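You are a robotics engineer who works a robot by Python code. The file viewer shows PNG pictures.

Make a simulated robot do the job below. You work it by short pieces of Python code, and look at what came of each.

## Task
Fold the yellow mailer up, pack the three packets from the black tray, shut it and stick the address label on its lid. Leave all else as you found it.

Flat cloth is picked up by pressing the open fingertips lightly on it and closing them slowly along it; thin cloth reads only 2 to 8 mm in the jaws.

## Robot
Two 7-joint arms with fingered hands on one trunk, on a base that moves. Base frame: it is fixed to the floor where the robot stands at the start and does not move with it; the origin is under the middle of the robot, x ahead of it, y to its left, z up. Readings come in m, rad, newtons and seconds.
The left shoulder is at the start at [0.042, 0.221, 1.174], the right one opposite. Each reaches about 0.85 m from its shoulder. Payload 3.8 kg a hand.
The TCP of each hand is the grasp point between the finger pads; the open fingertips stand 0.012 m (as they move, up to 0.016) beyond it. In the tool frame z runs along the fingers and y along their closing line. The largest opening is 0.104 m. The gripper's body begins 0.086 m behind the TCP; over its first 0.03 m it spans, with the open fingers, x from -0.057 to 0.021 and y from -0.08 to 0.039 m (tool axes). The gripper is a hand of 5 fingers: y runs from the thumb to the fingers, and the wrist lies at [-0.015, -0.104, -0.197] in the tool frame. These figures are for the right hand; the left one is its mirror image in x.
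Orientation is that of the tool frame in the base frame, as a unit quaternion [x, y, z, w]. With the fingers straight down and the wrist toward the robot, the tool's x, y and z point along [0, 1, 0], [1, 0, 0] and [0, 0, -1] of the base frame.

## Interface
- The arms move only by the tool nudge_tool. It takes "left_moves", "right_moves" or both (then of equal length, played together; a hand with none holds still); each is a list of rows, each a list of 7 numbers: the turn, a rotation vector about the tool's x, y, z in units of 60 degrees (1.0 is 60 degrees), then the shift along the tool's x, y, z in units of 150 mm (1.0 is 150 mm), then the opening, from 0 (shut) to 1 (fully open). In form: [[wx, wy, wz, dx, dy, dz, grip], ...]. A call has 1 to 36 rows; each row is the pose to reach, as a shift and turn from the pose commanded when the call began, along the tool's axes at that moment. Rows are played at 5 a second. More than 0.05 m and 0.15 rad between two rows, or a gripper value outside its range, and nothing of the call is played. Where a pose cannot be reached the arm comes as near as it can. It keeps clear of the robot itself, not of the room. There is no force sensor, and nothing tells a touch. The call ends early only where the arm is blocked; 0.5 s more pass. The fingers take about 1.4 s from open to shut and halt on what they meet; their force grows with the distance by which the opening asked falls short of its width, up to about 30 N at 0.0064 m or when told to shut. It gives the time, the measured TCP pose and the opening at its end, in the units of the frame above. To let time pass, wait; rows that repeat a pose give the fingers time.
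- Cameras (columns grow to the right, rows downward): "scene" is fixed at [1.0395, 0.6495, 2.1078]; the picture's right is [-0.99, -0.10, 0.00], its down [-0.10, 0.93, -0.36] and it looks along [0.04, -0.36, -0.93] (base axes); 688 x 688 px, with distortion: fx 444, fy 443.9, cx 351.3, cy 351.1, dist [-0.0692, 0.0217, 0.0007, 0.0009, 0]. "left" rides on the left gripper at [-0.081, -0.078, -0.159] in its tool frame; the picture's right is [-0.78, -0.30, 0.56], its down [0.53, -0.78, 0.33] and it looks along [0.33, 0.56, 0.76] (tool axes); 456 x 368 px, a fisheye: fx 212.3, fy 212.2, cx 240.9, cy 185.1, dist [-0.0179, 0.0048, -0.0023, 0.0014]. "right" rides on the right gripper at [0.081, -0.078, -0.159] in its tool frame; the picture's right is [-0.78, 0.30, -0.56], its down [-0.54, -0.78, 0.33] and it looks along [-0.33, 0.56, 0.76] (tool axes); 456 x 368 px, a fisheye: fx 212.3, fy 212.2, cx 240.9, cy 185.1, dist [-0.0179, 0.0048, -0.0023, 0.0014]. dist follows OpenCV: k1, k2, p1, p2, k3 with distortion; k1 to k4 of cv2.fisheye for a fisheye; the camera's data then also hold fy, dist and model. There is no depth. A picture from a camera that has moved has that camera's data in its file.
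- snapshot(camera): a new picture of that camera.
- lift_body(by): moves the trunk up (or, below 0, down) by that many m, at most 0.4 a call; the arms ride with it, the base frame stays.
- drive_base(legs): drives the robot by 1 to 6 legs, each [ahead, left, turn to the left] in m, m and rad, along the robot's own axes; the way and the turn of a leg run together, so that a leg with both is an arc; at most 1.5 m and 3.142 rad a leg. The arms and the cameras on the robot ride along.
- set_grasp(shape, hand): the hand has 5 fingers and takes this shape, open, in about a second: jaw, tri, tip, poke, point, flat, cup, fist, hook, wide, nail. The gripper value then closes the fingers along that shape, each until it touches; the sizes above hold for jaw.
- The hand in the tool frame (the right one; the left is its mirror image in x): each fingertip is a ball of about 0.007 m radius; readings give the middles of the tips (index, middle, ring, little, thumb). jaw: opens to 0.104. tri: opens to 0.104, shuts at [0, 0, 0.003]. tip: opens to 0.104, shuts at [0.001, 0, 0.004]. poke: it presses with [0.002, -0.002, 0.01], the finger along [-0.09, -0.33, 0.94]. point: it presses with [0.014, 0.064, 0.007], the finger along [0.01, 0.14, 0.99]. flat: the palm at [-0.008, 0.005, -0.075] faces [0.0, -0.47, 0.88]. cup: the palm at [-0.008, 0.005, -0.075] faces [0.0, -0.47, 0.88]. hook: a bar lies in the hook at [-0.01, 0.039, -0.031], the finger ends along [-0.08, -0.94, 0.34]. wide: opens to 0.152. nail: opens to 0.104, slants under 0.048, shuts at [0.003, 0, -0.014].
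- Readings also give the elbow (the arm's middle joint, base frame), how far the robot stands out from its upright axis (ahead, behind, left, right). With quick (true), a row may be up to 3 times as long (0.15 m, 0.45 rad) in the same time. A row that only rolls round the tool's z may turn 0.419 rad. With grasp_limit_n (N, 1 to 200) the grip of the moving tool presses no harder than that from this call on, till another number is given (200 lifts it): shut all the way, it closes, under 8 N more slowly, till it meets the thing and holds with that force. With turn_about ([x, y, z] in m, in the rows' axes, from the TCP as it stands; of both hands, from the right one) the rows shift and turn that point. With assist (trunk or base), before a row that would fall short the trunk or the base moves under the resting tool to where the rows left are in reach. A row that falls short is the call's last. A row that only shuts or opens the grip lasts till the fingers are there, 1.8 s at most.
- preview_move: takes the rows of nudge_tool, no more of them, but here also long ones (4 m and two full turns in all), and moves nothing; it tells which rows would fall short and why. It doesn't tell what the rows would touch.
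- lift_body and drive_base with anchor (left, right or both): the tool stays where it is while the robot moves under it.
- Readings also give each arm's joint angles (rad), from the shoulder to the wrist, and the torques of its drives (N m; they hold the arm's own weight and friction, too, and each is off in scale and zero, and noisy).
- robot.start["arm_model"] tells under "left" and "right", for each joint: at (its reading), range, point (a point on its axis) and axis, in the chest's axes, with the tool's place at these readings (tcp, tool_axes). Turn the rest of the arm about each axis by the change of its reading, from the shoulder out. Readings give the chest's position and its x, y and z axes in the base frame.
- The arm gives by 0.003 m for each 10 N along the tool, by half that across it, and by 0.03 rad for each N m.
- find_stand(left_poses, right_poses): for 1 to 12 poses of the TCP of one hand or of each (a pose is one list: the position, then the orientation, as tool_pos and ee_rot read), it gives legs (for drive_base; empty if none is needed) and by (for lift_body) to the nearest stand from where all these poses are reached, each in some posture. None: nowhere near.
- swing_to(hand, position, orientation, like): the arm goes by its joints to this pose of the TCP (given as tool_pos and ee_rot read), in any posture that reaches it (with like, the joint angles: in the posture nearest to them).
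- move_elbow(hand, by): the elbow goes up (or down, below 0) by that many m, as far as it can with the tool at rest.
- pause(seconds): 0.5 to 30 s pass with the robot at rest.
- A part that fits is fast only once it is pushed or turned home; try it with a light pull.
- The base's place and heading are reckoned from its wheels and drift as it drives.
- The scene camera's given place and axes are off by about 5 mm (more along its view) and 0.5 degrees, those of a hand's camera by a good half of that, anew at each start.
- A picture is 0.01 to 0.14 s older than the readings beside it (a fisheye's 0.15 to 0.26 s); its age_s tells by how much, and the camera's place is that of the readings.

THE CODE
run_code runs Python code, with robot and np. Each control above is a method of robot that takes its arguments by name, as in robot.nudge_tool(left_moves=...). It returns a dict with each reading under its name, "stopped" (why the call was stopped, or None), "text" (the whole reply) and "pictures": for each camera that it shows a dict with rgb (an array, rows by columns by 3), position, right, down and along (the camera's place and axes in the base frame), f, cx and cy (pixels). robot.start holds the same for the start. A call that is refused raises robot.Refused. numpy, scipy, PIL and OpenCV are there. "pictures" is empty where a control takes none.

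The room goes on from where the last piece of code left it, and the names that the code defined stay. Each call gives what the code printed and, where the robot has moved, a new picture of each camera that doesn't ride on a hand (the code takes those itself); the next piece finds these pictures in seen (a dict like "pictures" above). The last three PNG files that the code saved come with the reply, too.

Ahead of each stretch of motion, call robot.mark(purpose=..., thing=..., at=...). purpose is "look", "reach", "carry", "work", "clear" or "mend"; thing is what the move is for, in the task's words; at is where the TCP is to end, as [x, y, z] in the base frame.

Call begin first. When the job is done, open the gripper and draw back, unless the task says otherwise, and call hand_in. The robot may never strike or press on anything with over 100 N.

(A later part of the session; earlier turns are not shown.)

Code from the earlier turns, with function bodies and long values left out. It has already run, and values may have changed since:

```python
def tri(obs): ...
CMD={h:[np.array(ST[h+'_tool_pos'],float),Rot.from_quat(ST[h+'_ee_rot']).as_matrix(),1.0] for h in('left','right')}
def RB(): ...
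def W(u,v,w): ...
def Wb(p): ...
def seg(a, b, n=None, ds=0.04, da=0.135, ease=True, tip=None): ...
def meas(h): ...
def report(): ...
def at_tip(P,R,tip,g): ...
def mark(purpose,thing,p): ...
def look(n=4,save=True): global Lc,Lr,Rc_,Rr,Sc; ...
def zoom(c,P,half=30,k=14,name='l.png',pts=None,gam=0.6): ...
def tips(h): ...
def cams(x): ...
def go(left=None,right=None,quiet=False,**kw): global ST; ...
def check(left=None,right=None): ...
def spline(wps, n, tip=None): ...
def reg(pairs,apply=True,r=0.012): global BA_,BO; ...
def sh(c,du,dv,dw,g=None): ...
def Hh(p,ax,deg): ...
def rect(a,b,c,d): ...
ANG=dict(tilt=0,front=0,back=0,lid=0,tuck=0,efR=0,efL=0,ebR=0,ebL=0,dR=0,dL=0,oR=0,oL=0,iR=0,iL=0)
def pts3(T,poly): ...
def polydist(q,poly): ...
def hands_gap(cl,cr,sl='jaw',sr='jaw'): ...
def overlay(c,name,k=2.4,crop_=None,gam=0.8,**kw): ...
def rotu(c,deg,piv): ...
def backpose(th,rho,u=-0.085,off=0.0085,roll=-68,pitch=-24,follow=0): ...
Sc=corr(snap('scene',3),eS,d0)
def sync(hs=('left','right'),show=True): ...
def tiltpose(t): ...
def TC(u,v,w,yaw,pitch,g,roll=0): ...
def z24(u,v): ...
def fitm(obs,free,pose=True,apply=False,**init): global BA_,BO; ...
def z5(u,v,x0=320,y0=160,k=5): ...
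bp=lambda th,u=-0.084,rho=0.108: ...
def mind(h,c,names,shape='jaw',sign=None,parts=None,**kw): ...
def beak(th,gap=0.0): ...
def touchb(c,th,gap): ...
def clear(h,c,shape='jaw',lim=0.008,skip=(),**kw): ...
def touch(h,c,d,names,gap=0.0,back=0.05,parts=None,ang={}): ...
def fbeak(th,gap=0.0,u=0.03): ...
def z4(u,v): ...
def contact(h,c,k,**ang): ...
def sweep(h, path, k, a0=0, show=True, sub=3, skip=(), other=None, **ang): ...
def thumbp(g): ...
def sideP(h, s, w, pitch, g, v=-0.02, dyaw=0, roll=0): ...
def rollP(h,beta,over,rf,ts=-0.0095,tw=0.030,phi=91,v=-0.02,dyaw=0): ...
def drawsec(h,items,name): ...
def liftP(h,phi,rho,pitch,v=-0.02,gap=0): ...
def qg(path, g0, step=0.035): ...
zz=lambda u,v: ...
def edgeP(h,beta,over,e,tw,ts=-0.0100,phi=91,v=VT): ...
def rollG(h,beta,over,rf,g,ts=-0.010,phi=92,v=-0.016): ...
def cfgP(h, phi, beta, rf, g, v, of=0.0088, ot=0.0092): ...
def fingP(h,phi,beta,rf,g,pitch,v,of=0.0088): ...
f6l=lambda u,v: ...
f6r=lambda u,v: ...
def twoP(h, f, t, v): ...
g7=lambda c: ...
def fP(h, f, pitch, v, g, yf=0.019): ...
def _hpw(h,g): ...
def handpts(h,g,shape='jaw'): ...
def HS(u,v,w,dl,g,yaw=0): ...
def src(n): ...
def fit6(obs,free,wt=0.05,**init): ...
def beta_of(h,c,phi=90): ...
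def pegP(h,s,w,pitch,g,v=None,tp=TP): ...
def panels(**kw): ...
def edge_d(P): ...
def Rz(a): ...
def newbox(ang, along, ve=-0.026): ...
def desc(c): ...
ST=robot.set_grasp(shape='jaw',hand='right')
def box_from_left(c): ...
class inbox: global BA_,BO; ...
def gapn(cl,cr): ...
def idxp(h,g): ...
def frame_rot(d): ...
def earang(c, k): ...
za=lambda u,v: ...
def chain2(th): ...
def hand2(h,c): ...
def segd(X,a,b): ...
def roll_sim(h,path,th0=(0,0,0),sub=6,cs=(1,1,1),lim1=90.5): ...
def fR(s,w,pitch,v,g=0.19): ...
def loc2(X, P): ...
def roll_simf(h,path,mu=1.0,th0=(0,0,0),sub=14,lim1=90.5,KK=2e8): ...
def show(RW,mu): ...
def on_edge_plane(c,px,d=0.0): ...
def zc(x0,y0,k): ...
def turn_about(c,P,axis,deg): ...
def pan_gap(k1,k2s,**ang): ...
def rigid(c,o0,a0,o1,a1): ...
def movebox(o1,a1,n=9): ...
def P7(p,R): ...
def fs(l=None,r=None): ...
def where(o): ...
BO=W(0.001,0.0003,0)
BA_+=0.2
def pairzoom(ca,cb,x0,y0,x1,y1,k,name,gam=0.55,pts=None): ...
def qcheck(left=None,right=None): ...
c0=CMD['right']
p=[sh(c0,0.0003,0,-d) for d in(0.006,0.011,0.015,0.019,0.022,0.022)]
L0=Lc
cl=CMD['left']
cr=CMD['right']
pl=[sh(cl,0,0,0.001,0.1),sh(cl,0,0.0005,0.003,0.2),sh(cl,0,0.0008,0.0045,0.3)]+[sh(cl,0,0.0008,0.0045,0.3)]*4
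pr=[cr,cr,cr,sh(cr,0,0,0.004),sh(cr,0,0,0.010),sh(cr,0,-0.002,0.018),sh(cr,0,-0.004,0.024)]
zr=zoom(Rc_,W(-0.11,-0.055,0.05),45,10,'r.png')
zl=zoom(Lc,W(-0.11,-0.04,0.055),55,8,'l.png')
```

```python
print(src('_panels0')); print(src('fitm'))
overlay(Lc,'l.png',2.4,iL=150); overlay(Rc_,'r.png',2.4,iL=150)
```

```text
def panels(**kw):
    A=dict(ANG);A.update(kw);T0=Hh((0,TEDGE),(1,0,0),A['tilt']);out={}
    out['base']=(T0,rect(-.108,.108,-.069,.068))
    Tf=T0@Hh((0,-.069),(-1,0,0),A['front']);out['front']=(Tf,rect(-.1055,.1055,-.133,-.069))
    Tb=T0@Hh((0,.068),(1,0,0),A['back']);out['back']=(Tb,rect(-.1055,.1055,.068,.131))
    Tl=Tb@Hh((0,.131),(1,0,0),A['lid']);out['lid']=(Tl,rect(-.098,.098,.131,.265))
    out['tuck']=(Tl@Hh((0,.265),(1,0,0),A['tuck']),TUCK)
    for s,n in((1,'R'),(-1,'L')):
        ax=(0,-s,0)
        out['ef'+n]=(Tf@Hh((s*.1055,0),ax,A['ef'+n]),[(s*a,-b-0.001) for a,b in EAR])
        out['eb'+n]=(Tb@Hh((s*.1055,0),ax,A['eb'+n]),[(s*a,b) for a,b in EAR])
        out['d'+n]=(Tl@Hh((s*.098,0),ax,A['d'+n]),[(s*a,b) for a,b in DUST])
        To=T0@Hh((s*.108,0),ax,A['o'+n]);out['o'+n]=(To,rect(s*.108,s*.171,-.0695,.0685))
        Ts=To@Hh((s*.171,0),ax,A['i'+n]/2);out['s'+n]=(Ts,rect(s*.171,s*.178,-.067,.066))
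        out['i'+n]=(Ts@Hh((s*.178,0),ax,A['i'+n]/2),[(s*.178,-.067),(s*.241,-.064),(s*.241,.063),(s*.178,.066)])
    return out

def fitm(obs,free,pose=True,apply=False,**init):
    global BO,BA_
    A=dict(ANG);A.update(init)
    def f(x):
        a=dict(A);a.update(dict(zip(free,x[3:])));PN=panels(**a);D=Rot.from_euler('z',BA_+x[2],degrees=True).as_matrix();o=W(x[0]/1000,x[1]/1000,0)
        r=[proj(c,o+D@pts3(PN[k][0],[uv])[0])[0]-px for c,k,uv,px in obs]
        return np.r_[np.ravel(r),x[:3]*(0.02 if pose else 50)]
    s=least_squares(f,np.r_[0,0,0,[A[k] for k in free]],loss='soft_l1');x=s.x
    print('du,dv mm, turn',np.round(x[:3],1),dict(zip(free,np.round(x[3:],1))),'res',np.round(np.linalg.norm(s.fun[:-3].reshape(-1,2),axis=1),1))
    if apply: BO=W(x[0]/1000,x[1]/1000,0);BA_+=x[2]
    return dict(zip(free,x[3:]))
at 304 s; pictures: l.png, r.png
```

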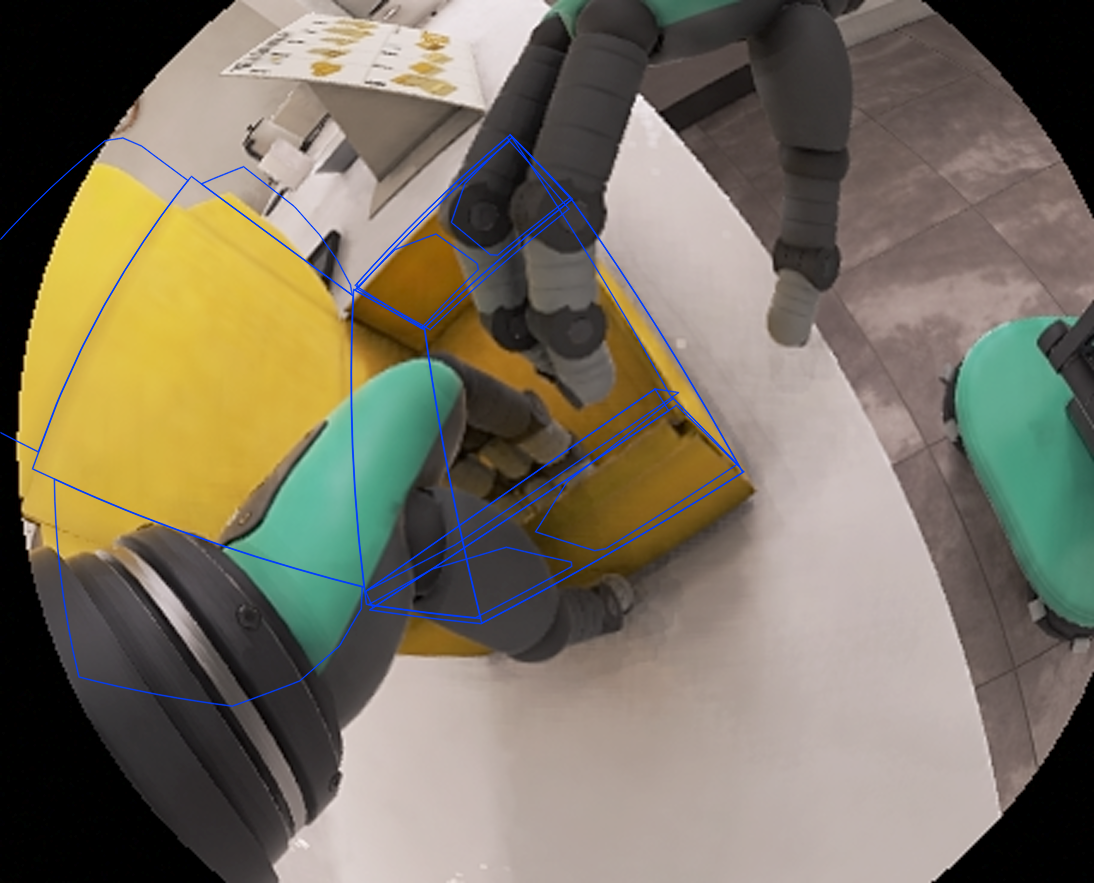

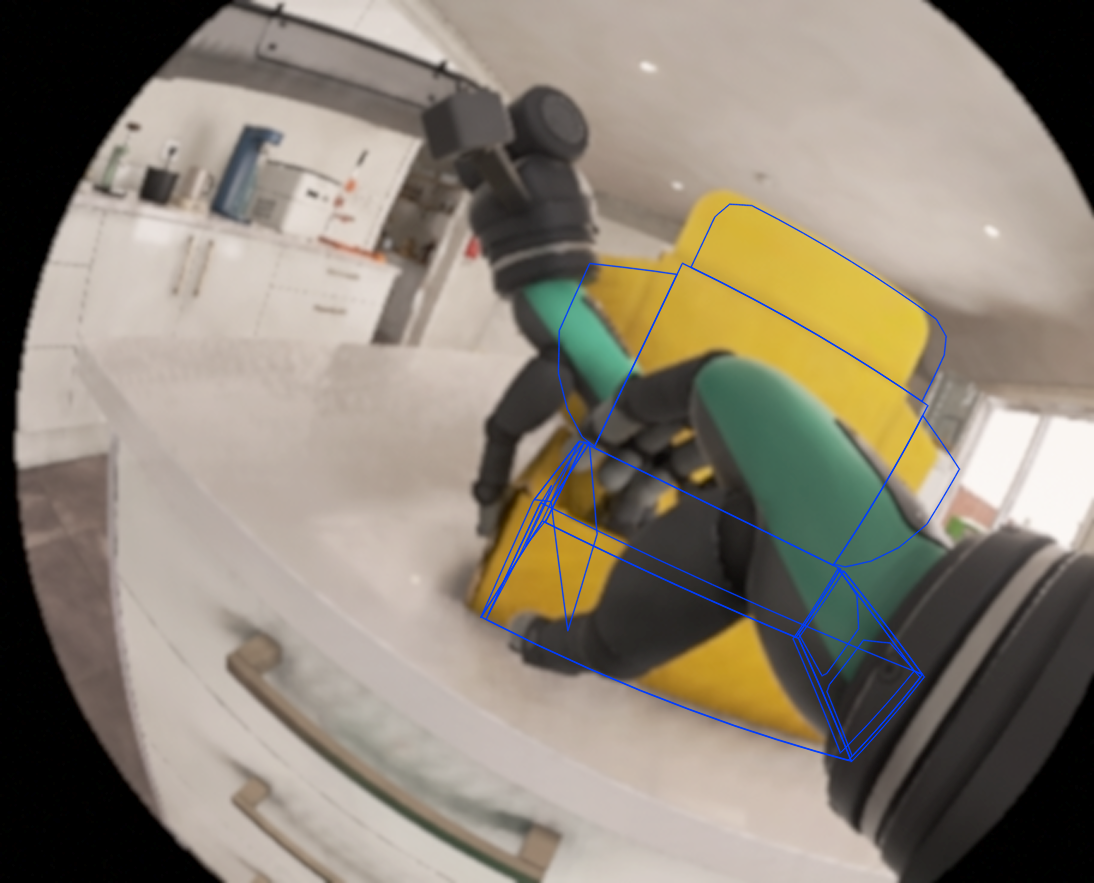

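```python
f24=lambda u,v: np.array([(u+.5)/2.4-.5,(v+.5)/2.4-.5])
obs=[(Lc,'base',(-.108,-.0695),f24(755,489)),(Lc,'back',(.1055,.131),f24(344,317)),(Lc,'base',(.102,.067),f24(418,350)),
(Lc,'front',(-.1055,-.133),zl(712,255)),(Lc,'oL',(-.171,-.0695),zl(745,300)),(Lc,'sL',(-.178,-.067),zl(645,258)),
(Lc,'lid',(.098,.265),f24(172,205)),(Lc,'lid',(-.098,.265),f24(25,505)),
(Rc_,'base',(-.1055,-.069),zr(232,835)),(Rc_,'front',(-.1055,-.133),zr(440,352)),(Rc_,'sL',(-.178,.066),zr(620,90)),(Rc_,'lid',(-.098,.265),f24(662,250))]
x=fit6(obs,['front','back','lid','oL','stL'],iL=150)
r=fitm(obs,['front','back','lid','oL','stL'],iL=150,apply=True)
ANG.update(r);ANG['iL']=150
overlay(Lc,'l.png',2.4); overlay(Rc_,'r.png',2.4)
print(BO,BA_);report();print(np.round(Wb(tips('left')),4).tolist());print(np.round(Wb(tips('right')),4).tolist())
```

```text
du,dv,dw mm [-12.5   4.2   0.2] rot u,v,w [-0.4  0.3  2.6] {'front': 88.9, 'back': 85.4, 'lid': 10.9, 'oL': 87.5, 'stL': 44.5} res [0.3 0.8 2.  1.5 1.4 1.1 2.5 3.9 1.5 0.5 0.7 1.5]
du,dv mm, turn [-11.8   4.5   2.6] {'front': np.float64(89.3), 'back': np.float64(84.9), 'lid': np.float64(11.2), 'oL': np.float64(87.9), 'stL': np.float64(38.9)} res [0.4 1.3 1.4 0.8 1.1 1.5 2.5 4.1 2.2 1.4 0.8 1.7]
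[ 1.0068 -0.1097  0.9   ] 17.77730323042972
left box [-0.0936 -0.007   0.0186] err [0.0005 0.0005 0.0006] rot [0.0044 0.0006 0.0001] w 0.0315 q [1.021, 0.223, -0.853, 1.045, 1.304, -1.292, -0.963] tq [15.98, 0.26, 5.63, 5.06, 0.7, 0.4, 0.03]
right box [-0.0841 -0.0846  0.063 ] err [-0.001   0.0009  0.0001] rot [-0.     -0.0017  0.0012] w 0.0627 q [-0.154, -0.012, -0.25, 2.075, -2.674, 0.529, 2.857] tq [6.16, -2.13, -0.47, 7.29, 0.29, -0.98, -0.08]
[[-0.0705, -0.0138, 0.0148], [-0.0716, 0.0025, 0.0146], [-0.0694, 0.0188, 0.018], [-0.0667, 0.0339, 0.0305], [-0.1189, -0.0063, 0.0152]]
[[-0.0943, -0.0556, 0.0872], [-0.0775, -0.051, 0.0839], [-0.0606, -0.0477, 0.0835], [-0.0434, -0.0491, 0.0896], [-0.0837, -0.1115, 0.0347]]
at 304 s; pictures: l.png, r.png
```

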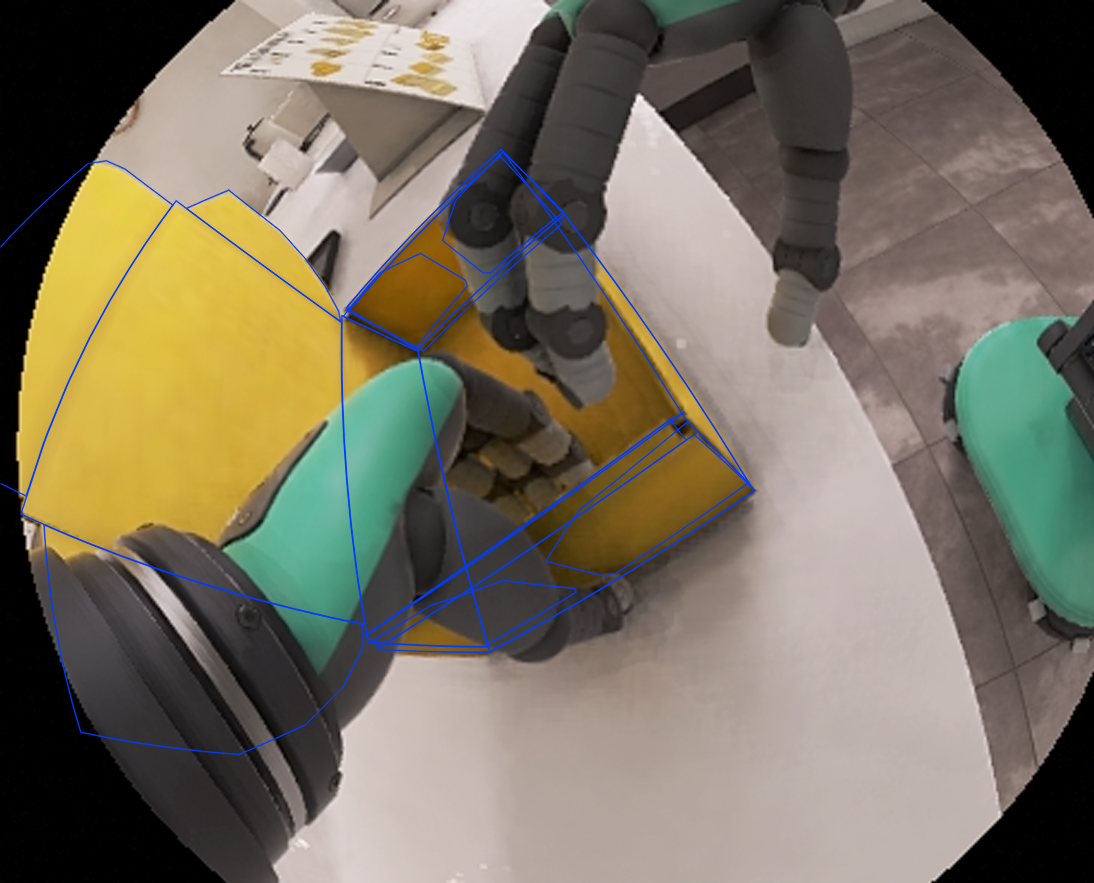

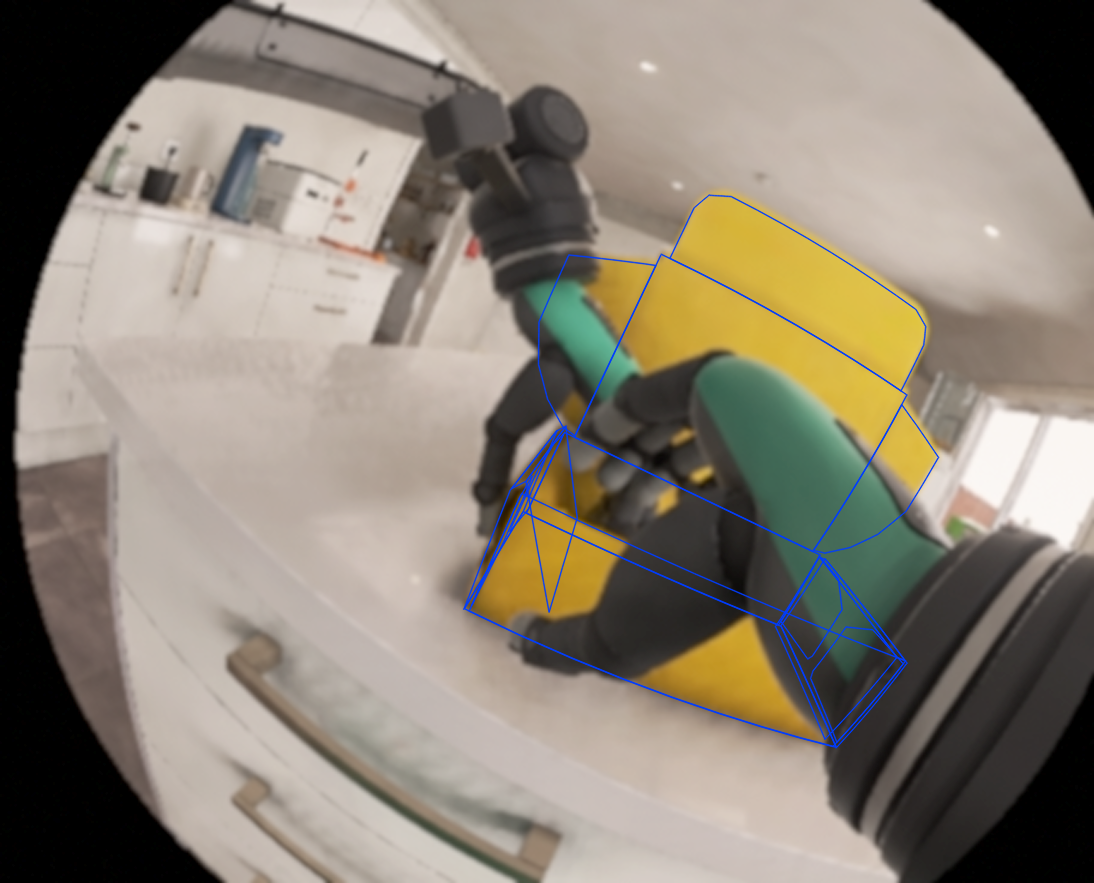

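```python
gR=0.5;ipR=idxp('right',gR);RR=CMD['right'][1]
pr=spline([CMD['right'],at_tip(W(-0.1035,-0.055,0.084),RR,ipR,gR),at_tip(W(-0.1035,-0.055,0.0715),RR,ipR,gR)],5)
cl=CMD['left'];tl=TC(-0.0965,-0.007,0.0185,-1.5,0,0.0)
pl=[[c[0],c[1],g_] for c,g_ in zip(seg(cl,tl,5,ease=False),[0.3,0.3,0.0,0.0,0.0])]
print([hands_gap(a,b) for a,b in zip(pl,pr)],clear('right',pr[-1]))
LOG=[]
def logit():
    tl_=Wb(tips('left'));tr_=Wb(tips('right'))
    LOG.append((ST['t'],tl_,tr_))
    print('t %.1f'%ST['t'],'L fingers u',np.round(tl_[:4,0],4),'thumb',np.round(tl_[4],4),'w',ST['left_gripper_width'],'| R idx',np.round(tr_[0],4),'Rerr w %.4f'%(meas('right')[0][2]-CMD['right'][0][2]),'Lerr',np.round(RB().T@(meas('left')[0]-CMD['left'][0]),4),'tq4 %.1f'%ST['right_joint torques'][3])
if check(pl,pr):
    mark('mend','yellow mailer',W(-0.107,-0.007,0.0185))
    go(left=pl,right=pr,quiet=True,grasp_limit_n=28);logit()
```

```text
['index-ring 13', 'index-ring 12', 'index-ring 12', 'index-ring 13', 'index-ring 14'] ['index-front(in) 7', 'index-efL(in) 2', 'index-oL(in) 2', 'index-sL(in) -5', 'index-iL(out) -5', 'middle-iL(out) 6']
t 305.9 L fingers u [-0.0858 -0.0828 -0.0801 -0.0766] thumb [-0.1032 -0.0074  0.0171] w 0.0156 | R idx [-0.1024 -0.0545  0.0707] Rerr w 0.0000 Lerr [ 0.0005 -0.0004 -0.0015] tq4 6.2
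at 306 s; pictures: scene
```

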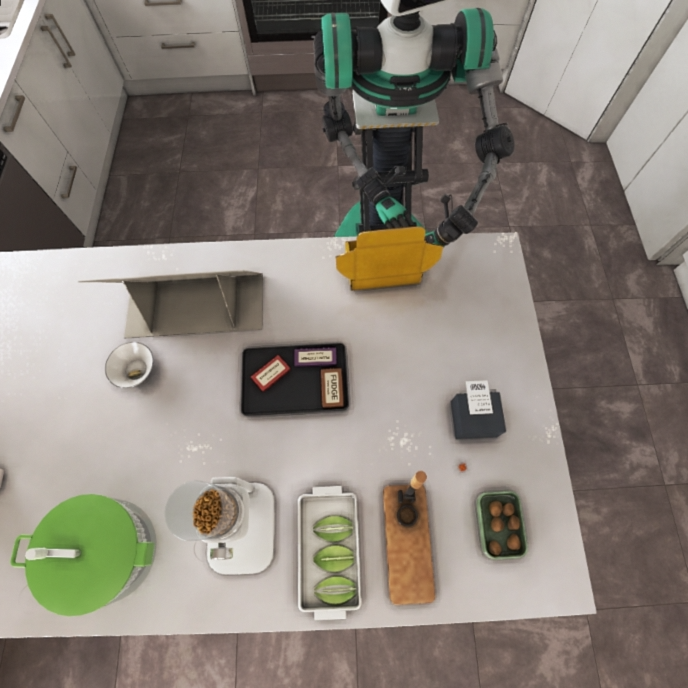

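```python
look(6);print(np.round(Wb(tips('left')),4).tolist());print(np.round(Wb(tips('right')),4).tolist());print(ST['left_fingertips'])
zr=zoom(Rc_,W(-0.10,-0.055,0.05),45,10,'a.png')
```

```text
[[-0.0858, -0.0139, 0.0148], [-0.0828, 0.0037, 0.0146], [-0.0801, 0.0208, 0.0179], [-0.0766, 0.0339, 0.0293], [-0.1032, -0.0074, 0.0171]]
[[-0.1024, -0.0545, 0.0707], [-0.087, -0.0498, 0.0672], [-0.07, -0.0469, 0.0672], [-0.0522, -0.0483, 0.0744], [-0.0925, -0.1017, 0.0246]]
[[-0.0062, 0.0104, 0.0022], [0.0114, 0.0129, 0.0025], [0.0286, 0.0151, -0.0008], [0.0418, 0.0183, -0.0121], [-0.0003, -0.0071, -0.0001]]
a.png origin 187 167 k 10
at 306 s; pictures: l.png, r.png, a.png
```

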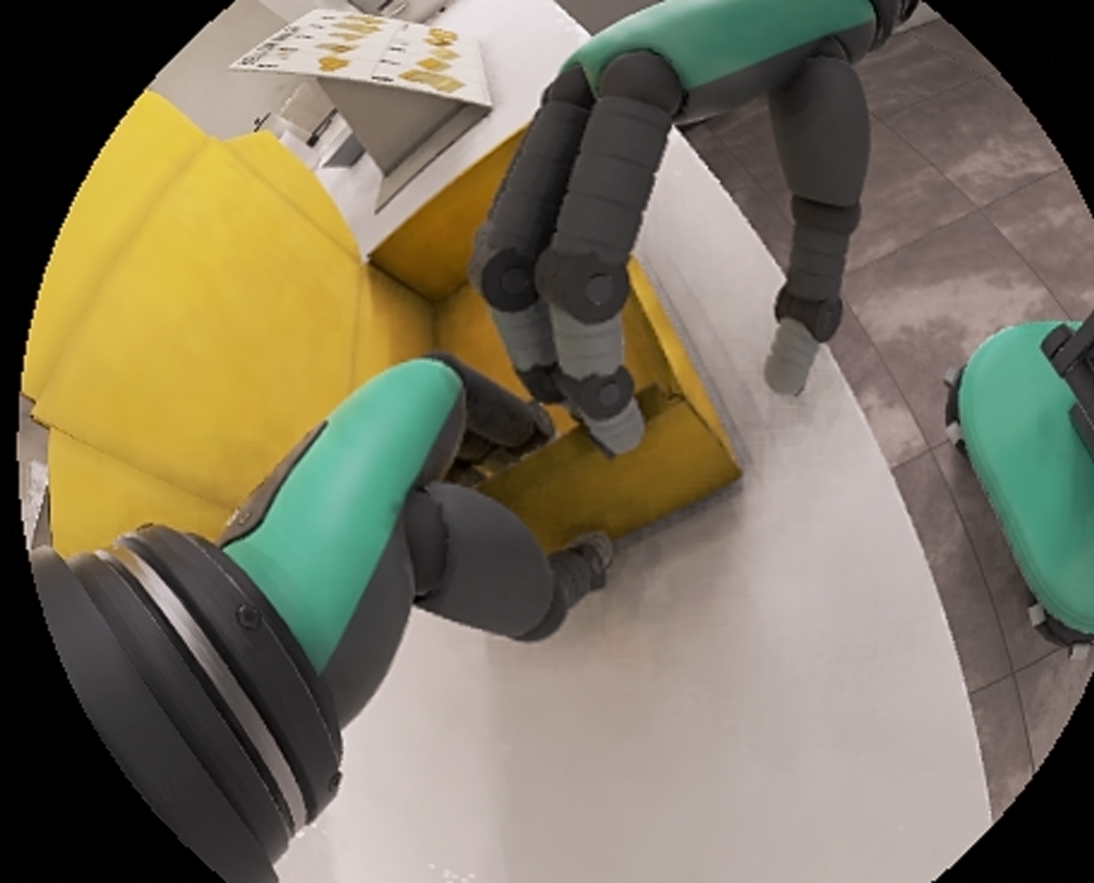

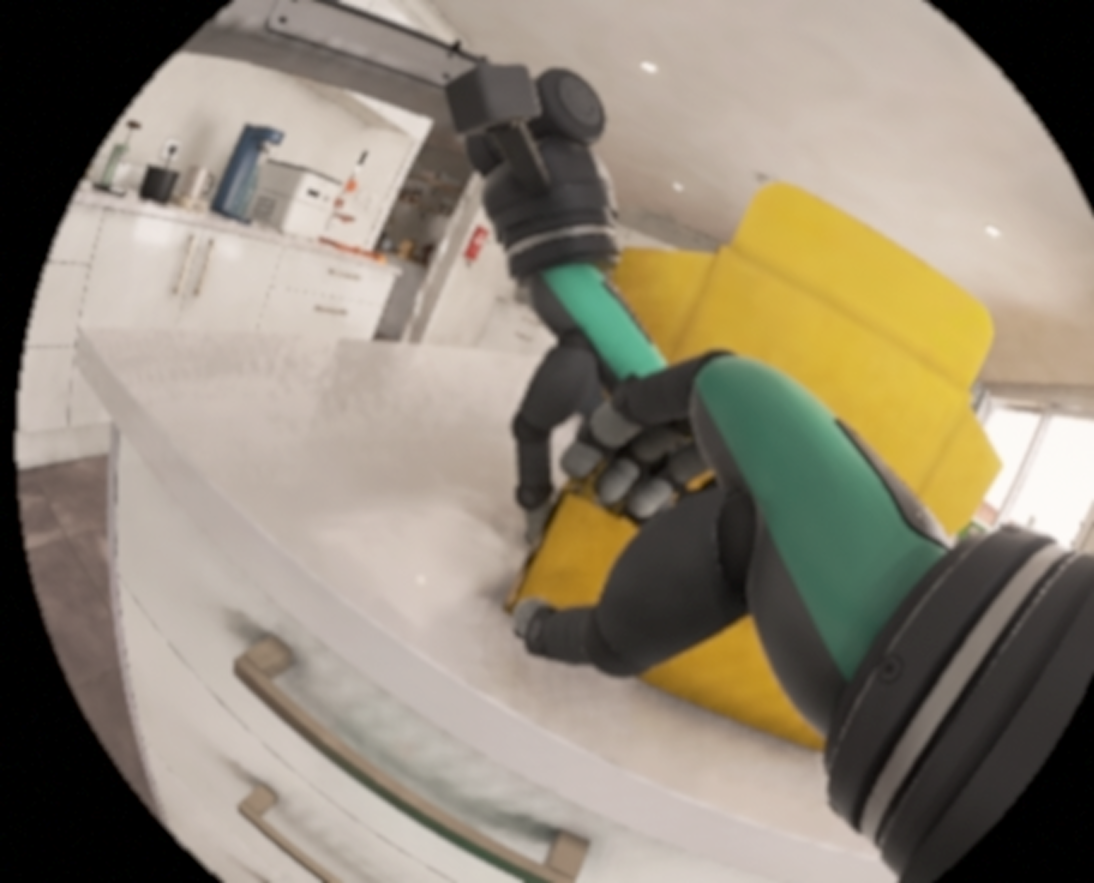

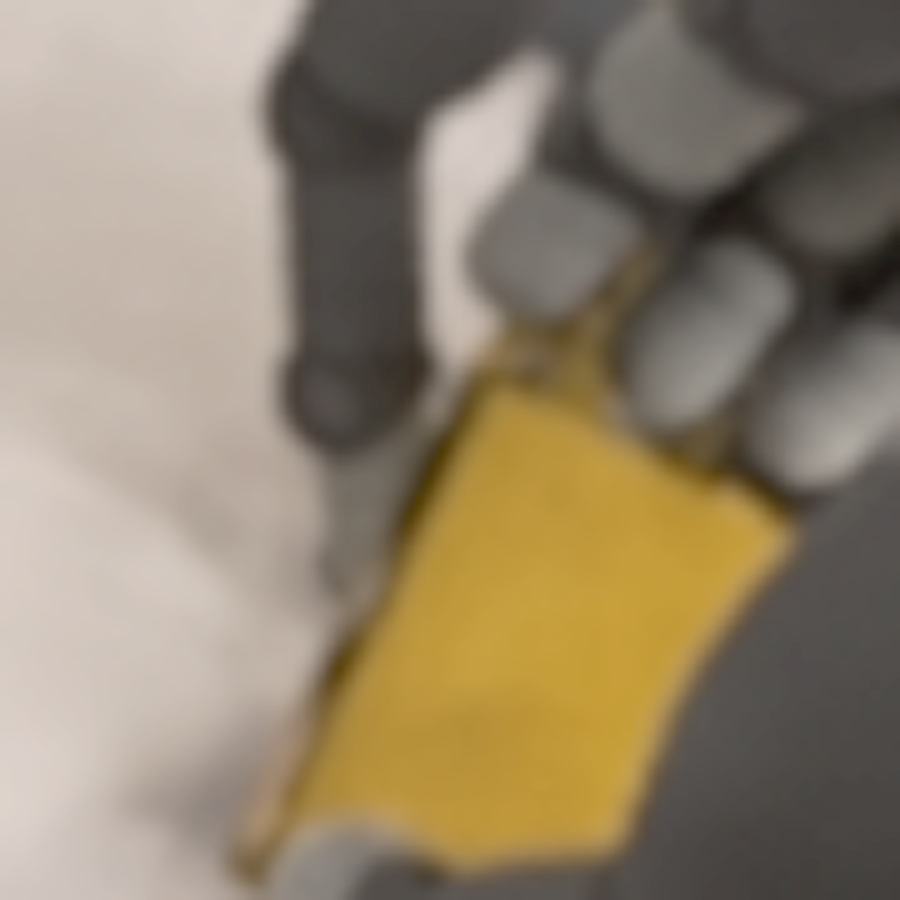

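```python
zl=zoom(Lc,np.array([275,175]),45,10,'l.png')
zl2=zoom(Lc,np.array([150,100]),60,8,'r.png')
```

```text
l.png origin 230 130 k 10
r.png origin 90 40 k 8
at 306 s; pictures: l.png, r.png
```

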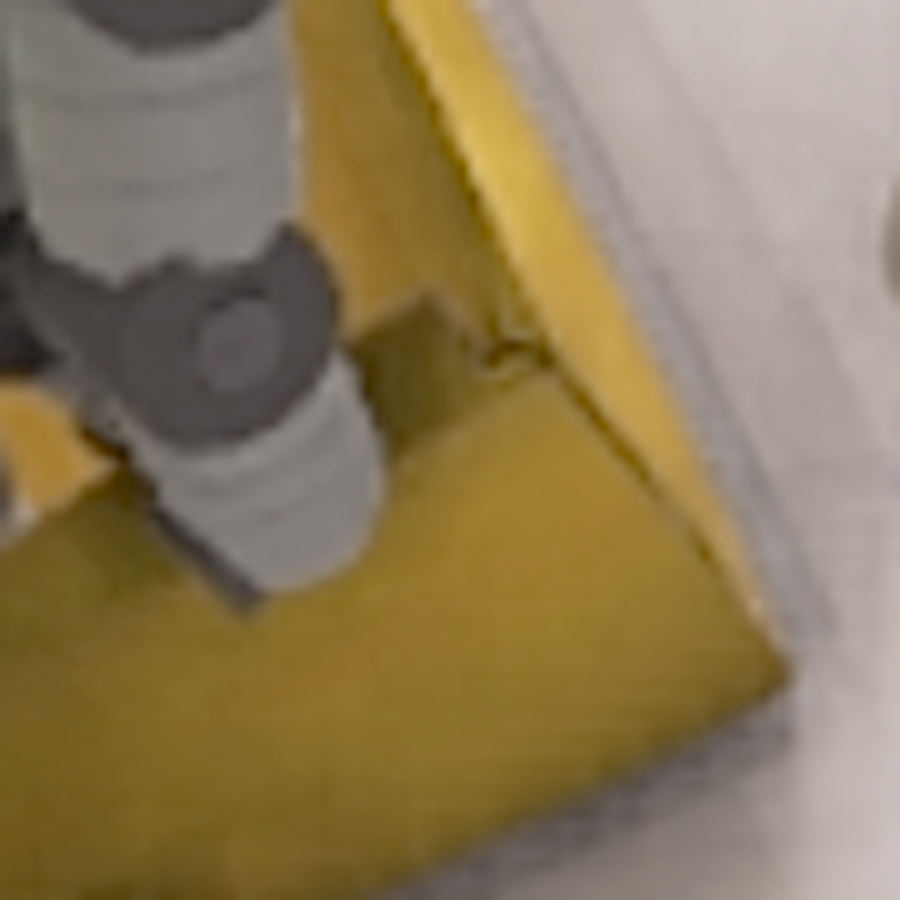

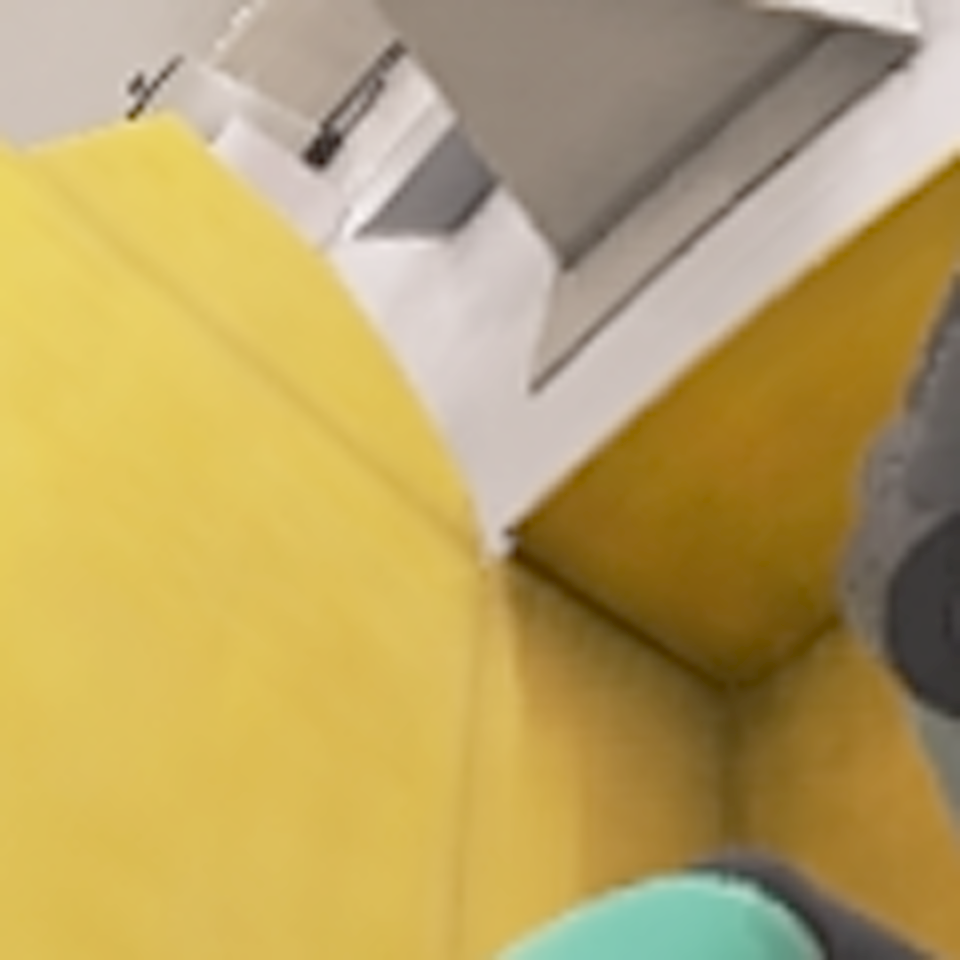

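```python
ANG.update(iL=180,oL=89.5,stL=70,back=87,lid=9)
obs=[(Lc,'base',(-.108,-.0695),zl(790,675)),(Lc,'back',(.1055,.131),zl2(505,550)),(Lc,'base',(.101,.067),zl2(735,688)),
(Lc,'front',(-.1055,-.133),zl(545,345)),(Lc,'oL',(-.171,-.0695),zl(550,375)),(Lc,'sL',(-.178,-.067),zl(428,295)),
(Lc,'lid',(.098,.265),f24(207,137)),
(Rc_,'base',(-.1055,-.069),zr(258,875)),(Rc_,'front',(-.1055,-.133),zr(485,380)),(Rc_,'lid',(-.098,.265),f24(722,242))]
x=fit6(obs,['front','back','lid','oL','stL'])
r=fitm(obs,['front','back','lid','oL','stL'],apply=True)
print(BO,BA_);report();print(np.round(Wb(tips('left')),4).tolist());print(np.round(Wb(tips('right')),4).tolist())
print('strip corner tri',Wb(tri([(Lc,zl(428,295)),(Rc_,zr(540,345))])[0]) if isinstance(tri([(Lc,zl(428,295)),(Rc_,zr(540,345))]),tuple) else Wb(tri([(Lc,zl(428,295)),(Rc_,zr(540,345))])))
```

```text
du,dv,dw mm [ 12.  -10.8   2.9] rot u,v,w [ 3.   0.1 -6.9] {'front': 88.2, 'back': 84.9, 'lid': 7.9, 'oL': 90.9, 'stL': 42.6} res [1.8 2.  0.9 0.9 1.3 1.9 0.2 1.  0.5 2.3]
du,dv mm, turn [ 12.2 -12.8  -6.9] {'front': np.float64(86.9), 'back': np.float64(86.5), 'lid': np.float64(10.1), 'oL': np.float64(91.2), 'stL': np.float64(59.1)} res [1.9 1.8 3.6 1.3 3.4 0.4 4.1 1.8 0.8 6.5]
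[ 1.0224 -0.1181  0.9   ] 10.86129758324462
left box [-0.1082 -0.0076  0.017 ] err [ 0.0005 -0.0003 -0.0015] rot [ 0.0027 -0.003  -0.0031] w 0.0156 q [1.009, 0.236, -0.848, 1.063, 1.3, -1.283, -0.948] tq [17.61, -2.44, 5.96, 6.84, 1.52, 0.35, 0.23]
right box [-0.0969 -0.0787  0.05  ] err [0.0014 0.0002 0.    ] rot [ 0.0064 -0.001   0.0004] w 0.0515 q [-0.141, -0.024, -0.271, 2.018, -2.681, 0.48, 2.845] tq [5.21, -2.92, -0.88, 6.21, 0.15, -0.36, -0.12]
[[-0.0972, -0.0128, 0.0148], [-0.0963, 0.0049, 0.0146], [-0.0957, 0.0222, 0.0179], [-0.0938, 0.0356, 0.0293], [-0.1152, -0.0086, 0.0171]]
[[-0.1088, -0.0552, 0.0707], [-0.0941, -0.0486, 0.0672], [-0.0776, -0.0438, 0.0672], [-0.0597, -0.043, 0.0744], [-0.0933, -0.1008, 0.0246]]
strip corner tri [-0.1024 -0.0678  0.0686]
at 306 s; pictures: none, as the robot has not moved
```

```python
ANG.update(oL=90,stL=55)
t0=Wb(tips('right')[0]);c0=CMD['right'];off=Wb(c0[0]+c0[1]@ipR)-t0
def rt(u,v,w): return at_tip(W(u,v,w),RR,ipR,gR)
U=-0.1025-0.0005;V=-0.054
pr=[rt(-0.1095,-0.055,0.077),rt(-0.106,V,0.0815),rt(U,V,0.080),rt(U,V,0.074),rt(U,V,0.068),rt(U,V,0.062),rt(U,V,0.057)]
cl=CMD['left'];pl=[sh(cl,0,0,-d) for d in(0,0,0.001,0.002,0.0035,0.005,0.006)]
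print(off,[hands_gap(a,b) for a,b in zip(pl,pr)])
if check(pl,pr):
    mark('work','yellow mailer',pr[-1][0]);go(left=pl,right=pr,quiet=True);logit();look(6)
    print(ST['left_fingertips'],ST['right_fingertips'])
    zl=zoom(Lc,np.array([275,175]),45,10,'a.png')
```

```text
[-0.001  -0.0007  0.0008] ['index-ring 12', 'index-ring 12', 'index-ring 13', 'index-ring 14', 'index-ring 15', 'index-ring 16', 'index-middle 16']
t 307.8 L fingers u [-0.0973 -0.0979 -0.0988 -0.1022] thumb [-0.1157 -0.0083  0.0128] w 0.0115 | R idx [-0.1071 -0.0506  0.0687] Rerr w 0.0073 Lerr [-0.0007 -0.0002  0.0016] tq4 2.6
[[-0.0056, 0.0116, 0.0027], [0.0113, 0.0125, 0.0027], [0.0264, 0.013, -0.0008], [0.0432, 0.0112, -0.0114], [-0.0002, -0.0064, 0.0013]] [[0.0077, 0.0385, 0.0035], [-0.0108, 0.0328, 0.004], [-0.0274, 0.0337, -0.0004], [-0.042, 0.0364, -0.0127], [-0.0003, -0.0336, 0.003]]
a.png origin 230 130 k 10
at 308 s; pictures: scene, l.png, r.png, a.png
```

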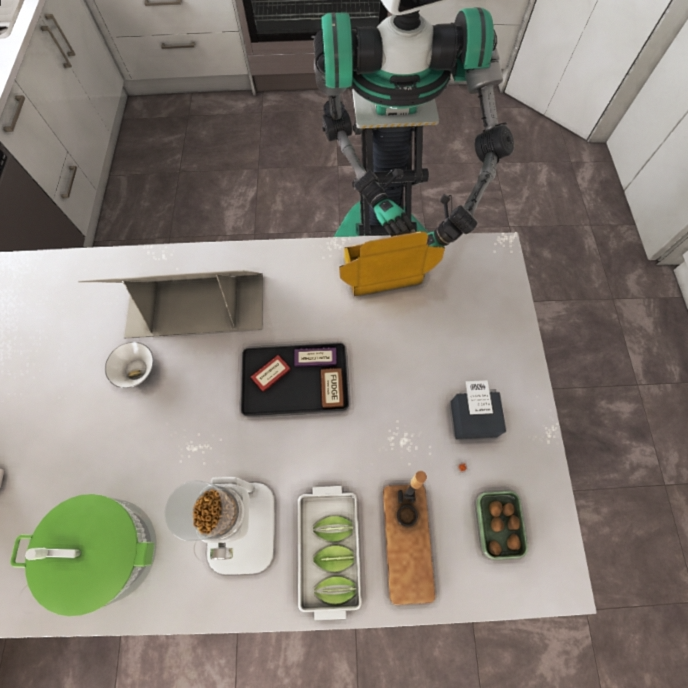

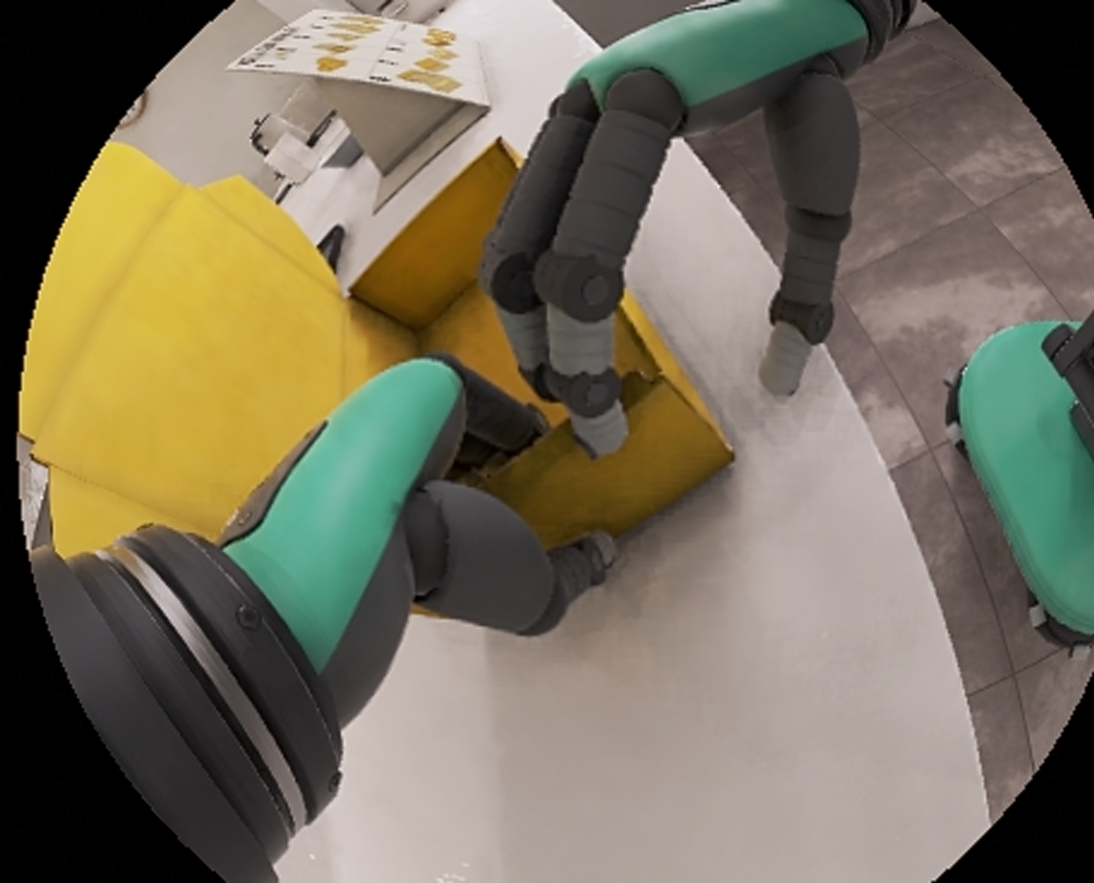

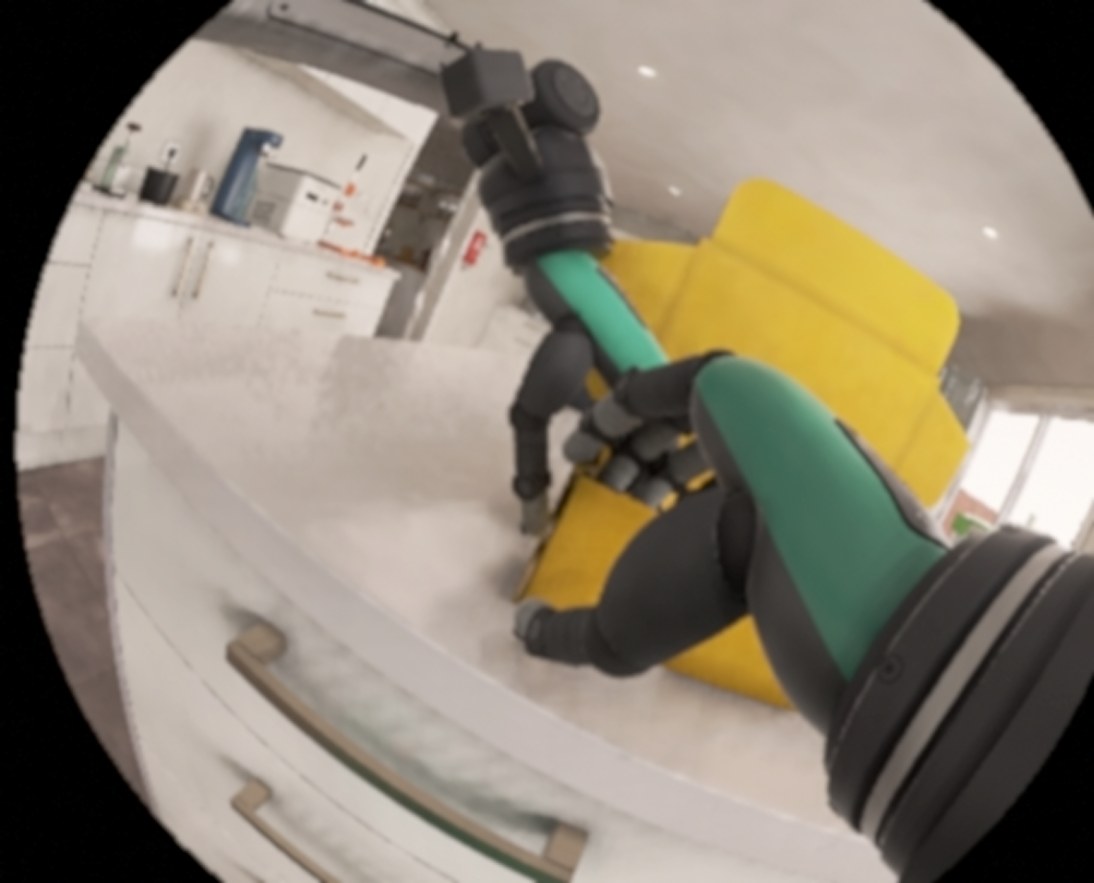

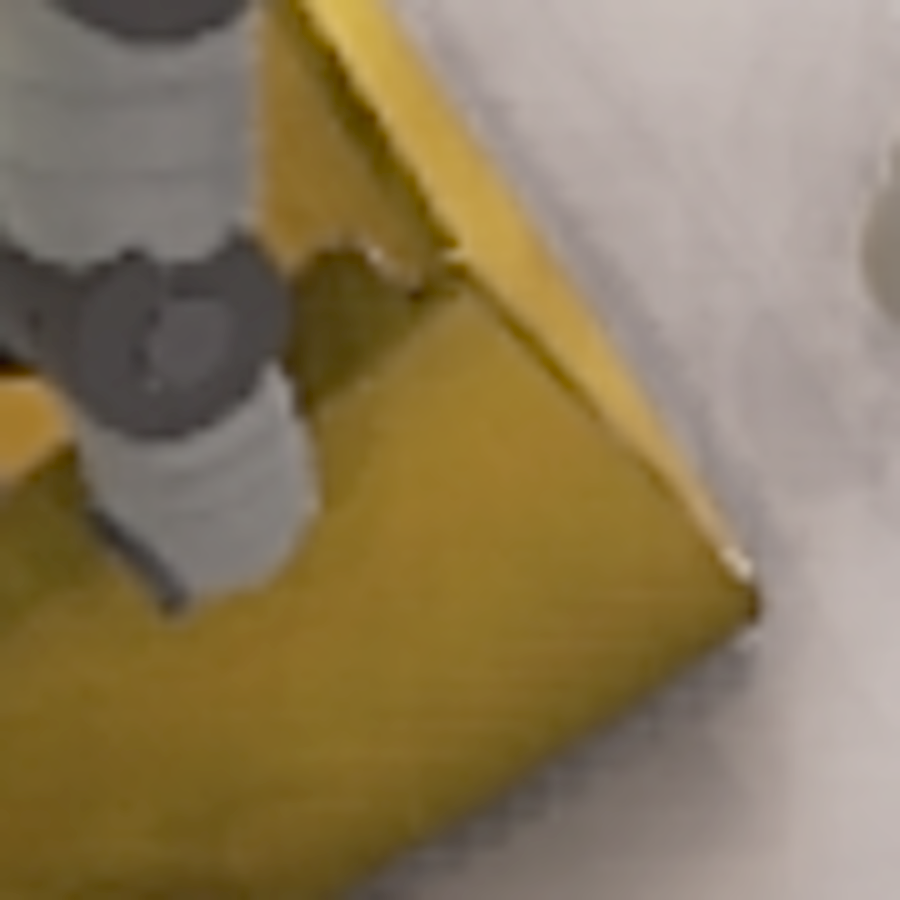

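```python
pr=[rt(U,V,0.064),rt(U+0.001,V,0.073),rt(U+0.004,V,0.082)]
mark('mend','yellow mailer',pr[-1][0]);go(right=pr,quiet=True);logit();look(6)
print(ST['left_fingertips'],ST['right_fingertips'])
zl=zoom(Lc,np.array([270,165]),45,10,'l.png')
zl2=zoom(Lc,np.array([150,100]),60,8,'r.png')
zr=zoom(Rc_,W(-0.10,-0.055,0.05),45,10,'a.png')
```

```text
t 308.9 L fingers u [-0.096  -0.0974 -0.0997 -0.1017] thumb [-0.1151 -0.0079  0.0127] w 0.0115 | R idx [-0.0972 -0.059   0.0746] Rerr w -0.0006 Lerr [-0.0001  0.0002  0.0015] tq4 7.3
[[-0.0077, 0.0121, 0.0026], [0.0104, 0.0124, 0.0036], [0.0274, 0.0116, -0.0014], [0.0426, 0.0111, -0.0132], [-0.0002, -0.0064, 0.0013]] [[0.0039, 0.0242, 0.0037], [-0.0108, 0.0328, 0.004], [-0.0274, 0.0337, -0.0004], [-0.042, 0.0364, -0.0127], [-0.0003, -0.0336, 0.003]]
l.png origin 225 120 k 10
r.png origin 90 40 k 8
a.png origin 181 174 k 10
at 309 s; pictures: scene, l.png, r.png, a.png
```

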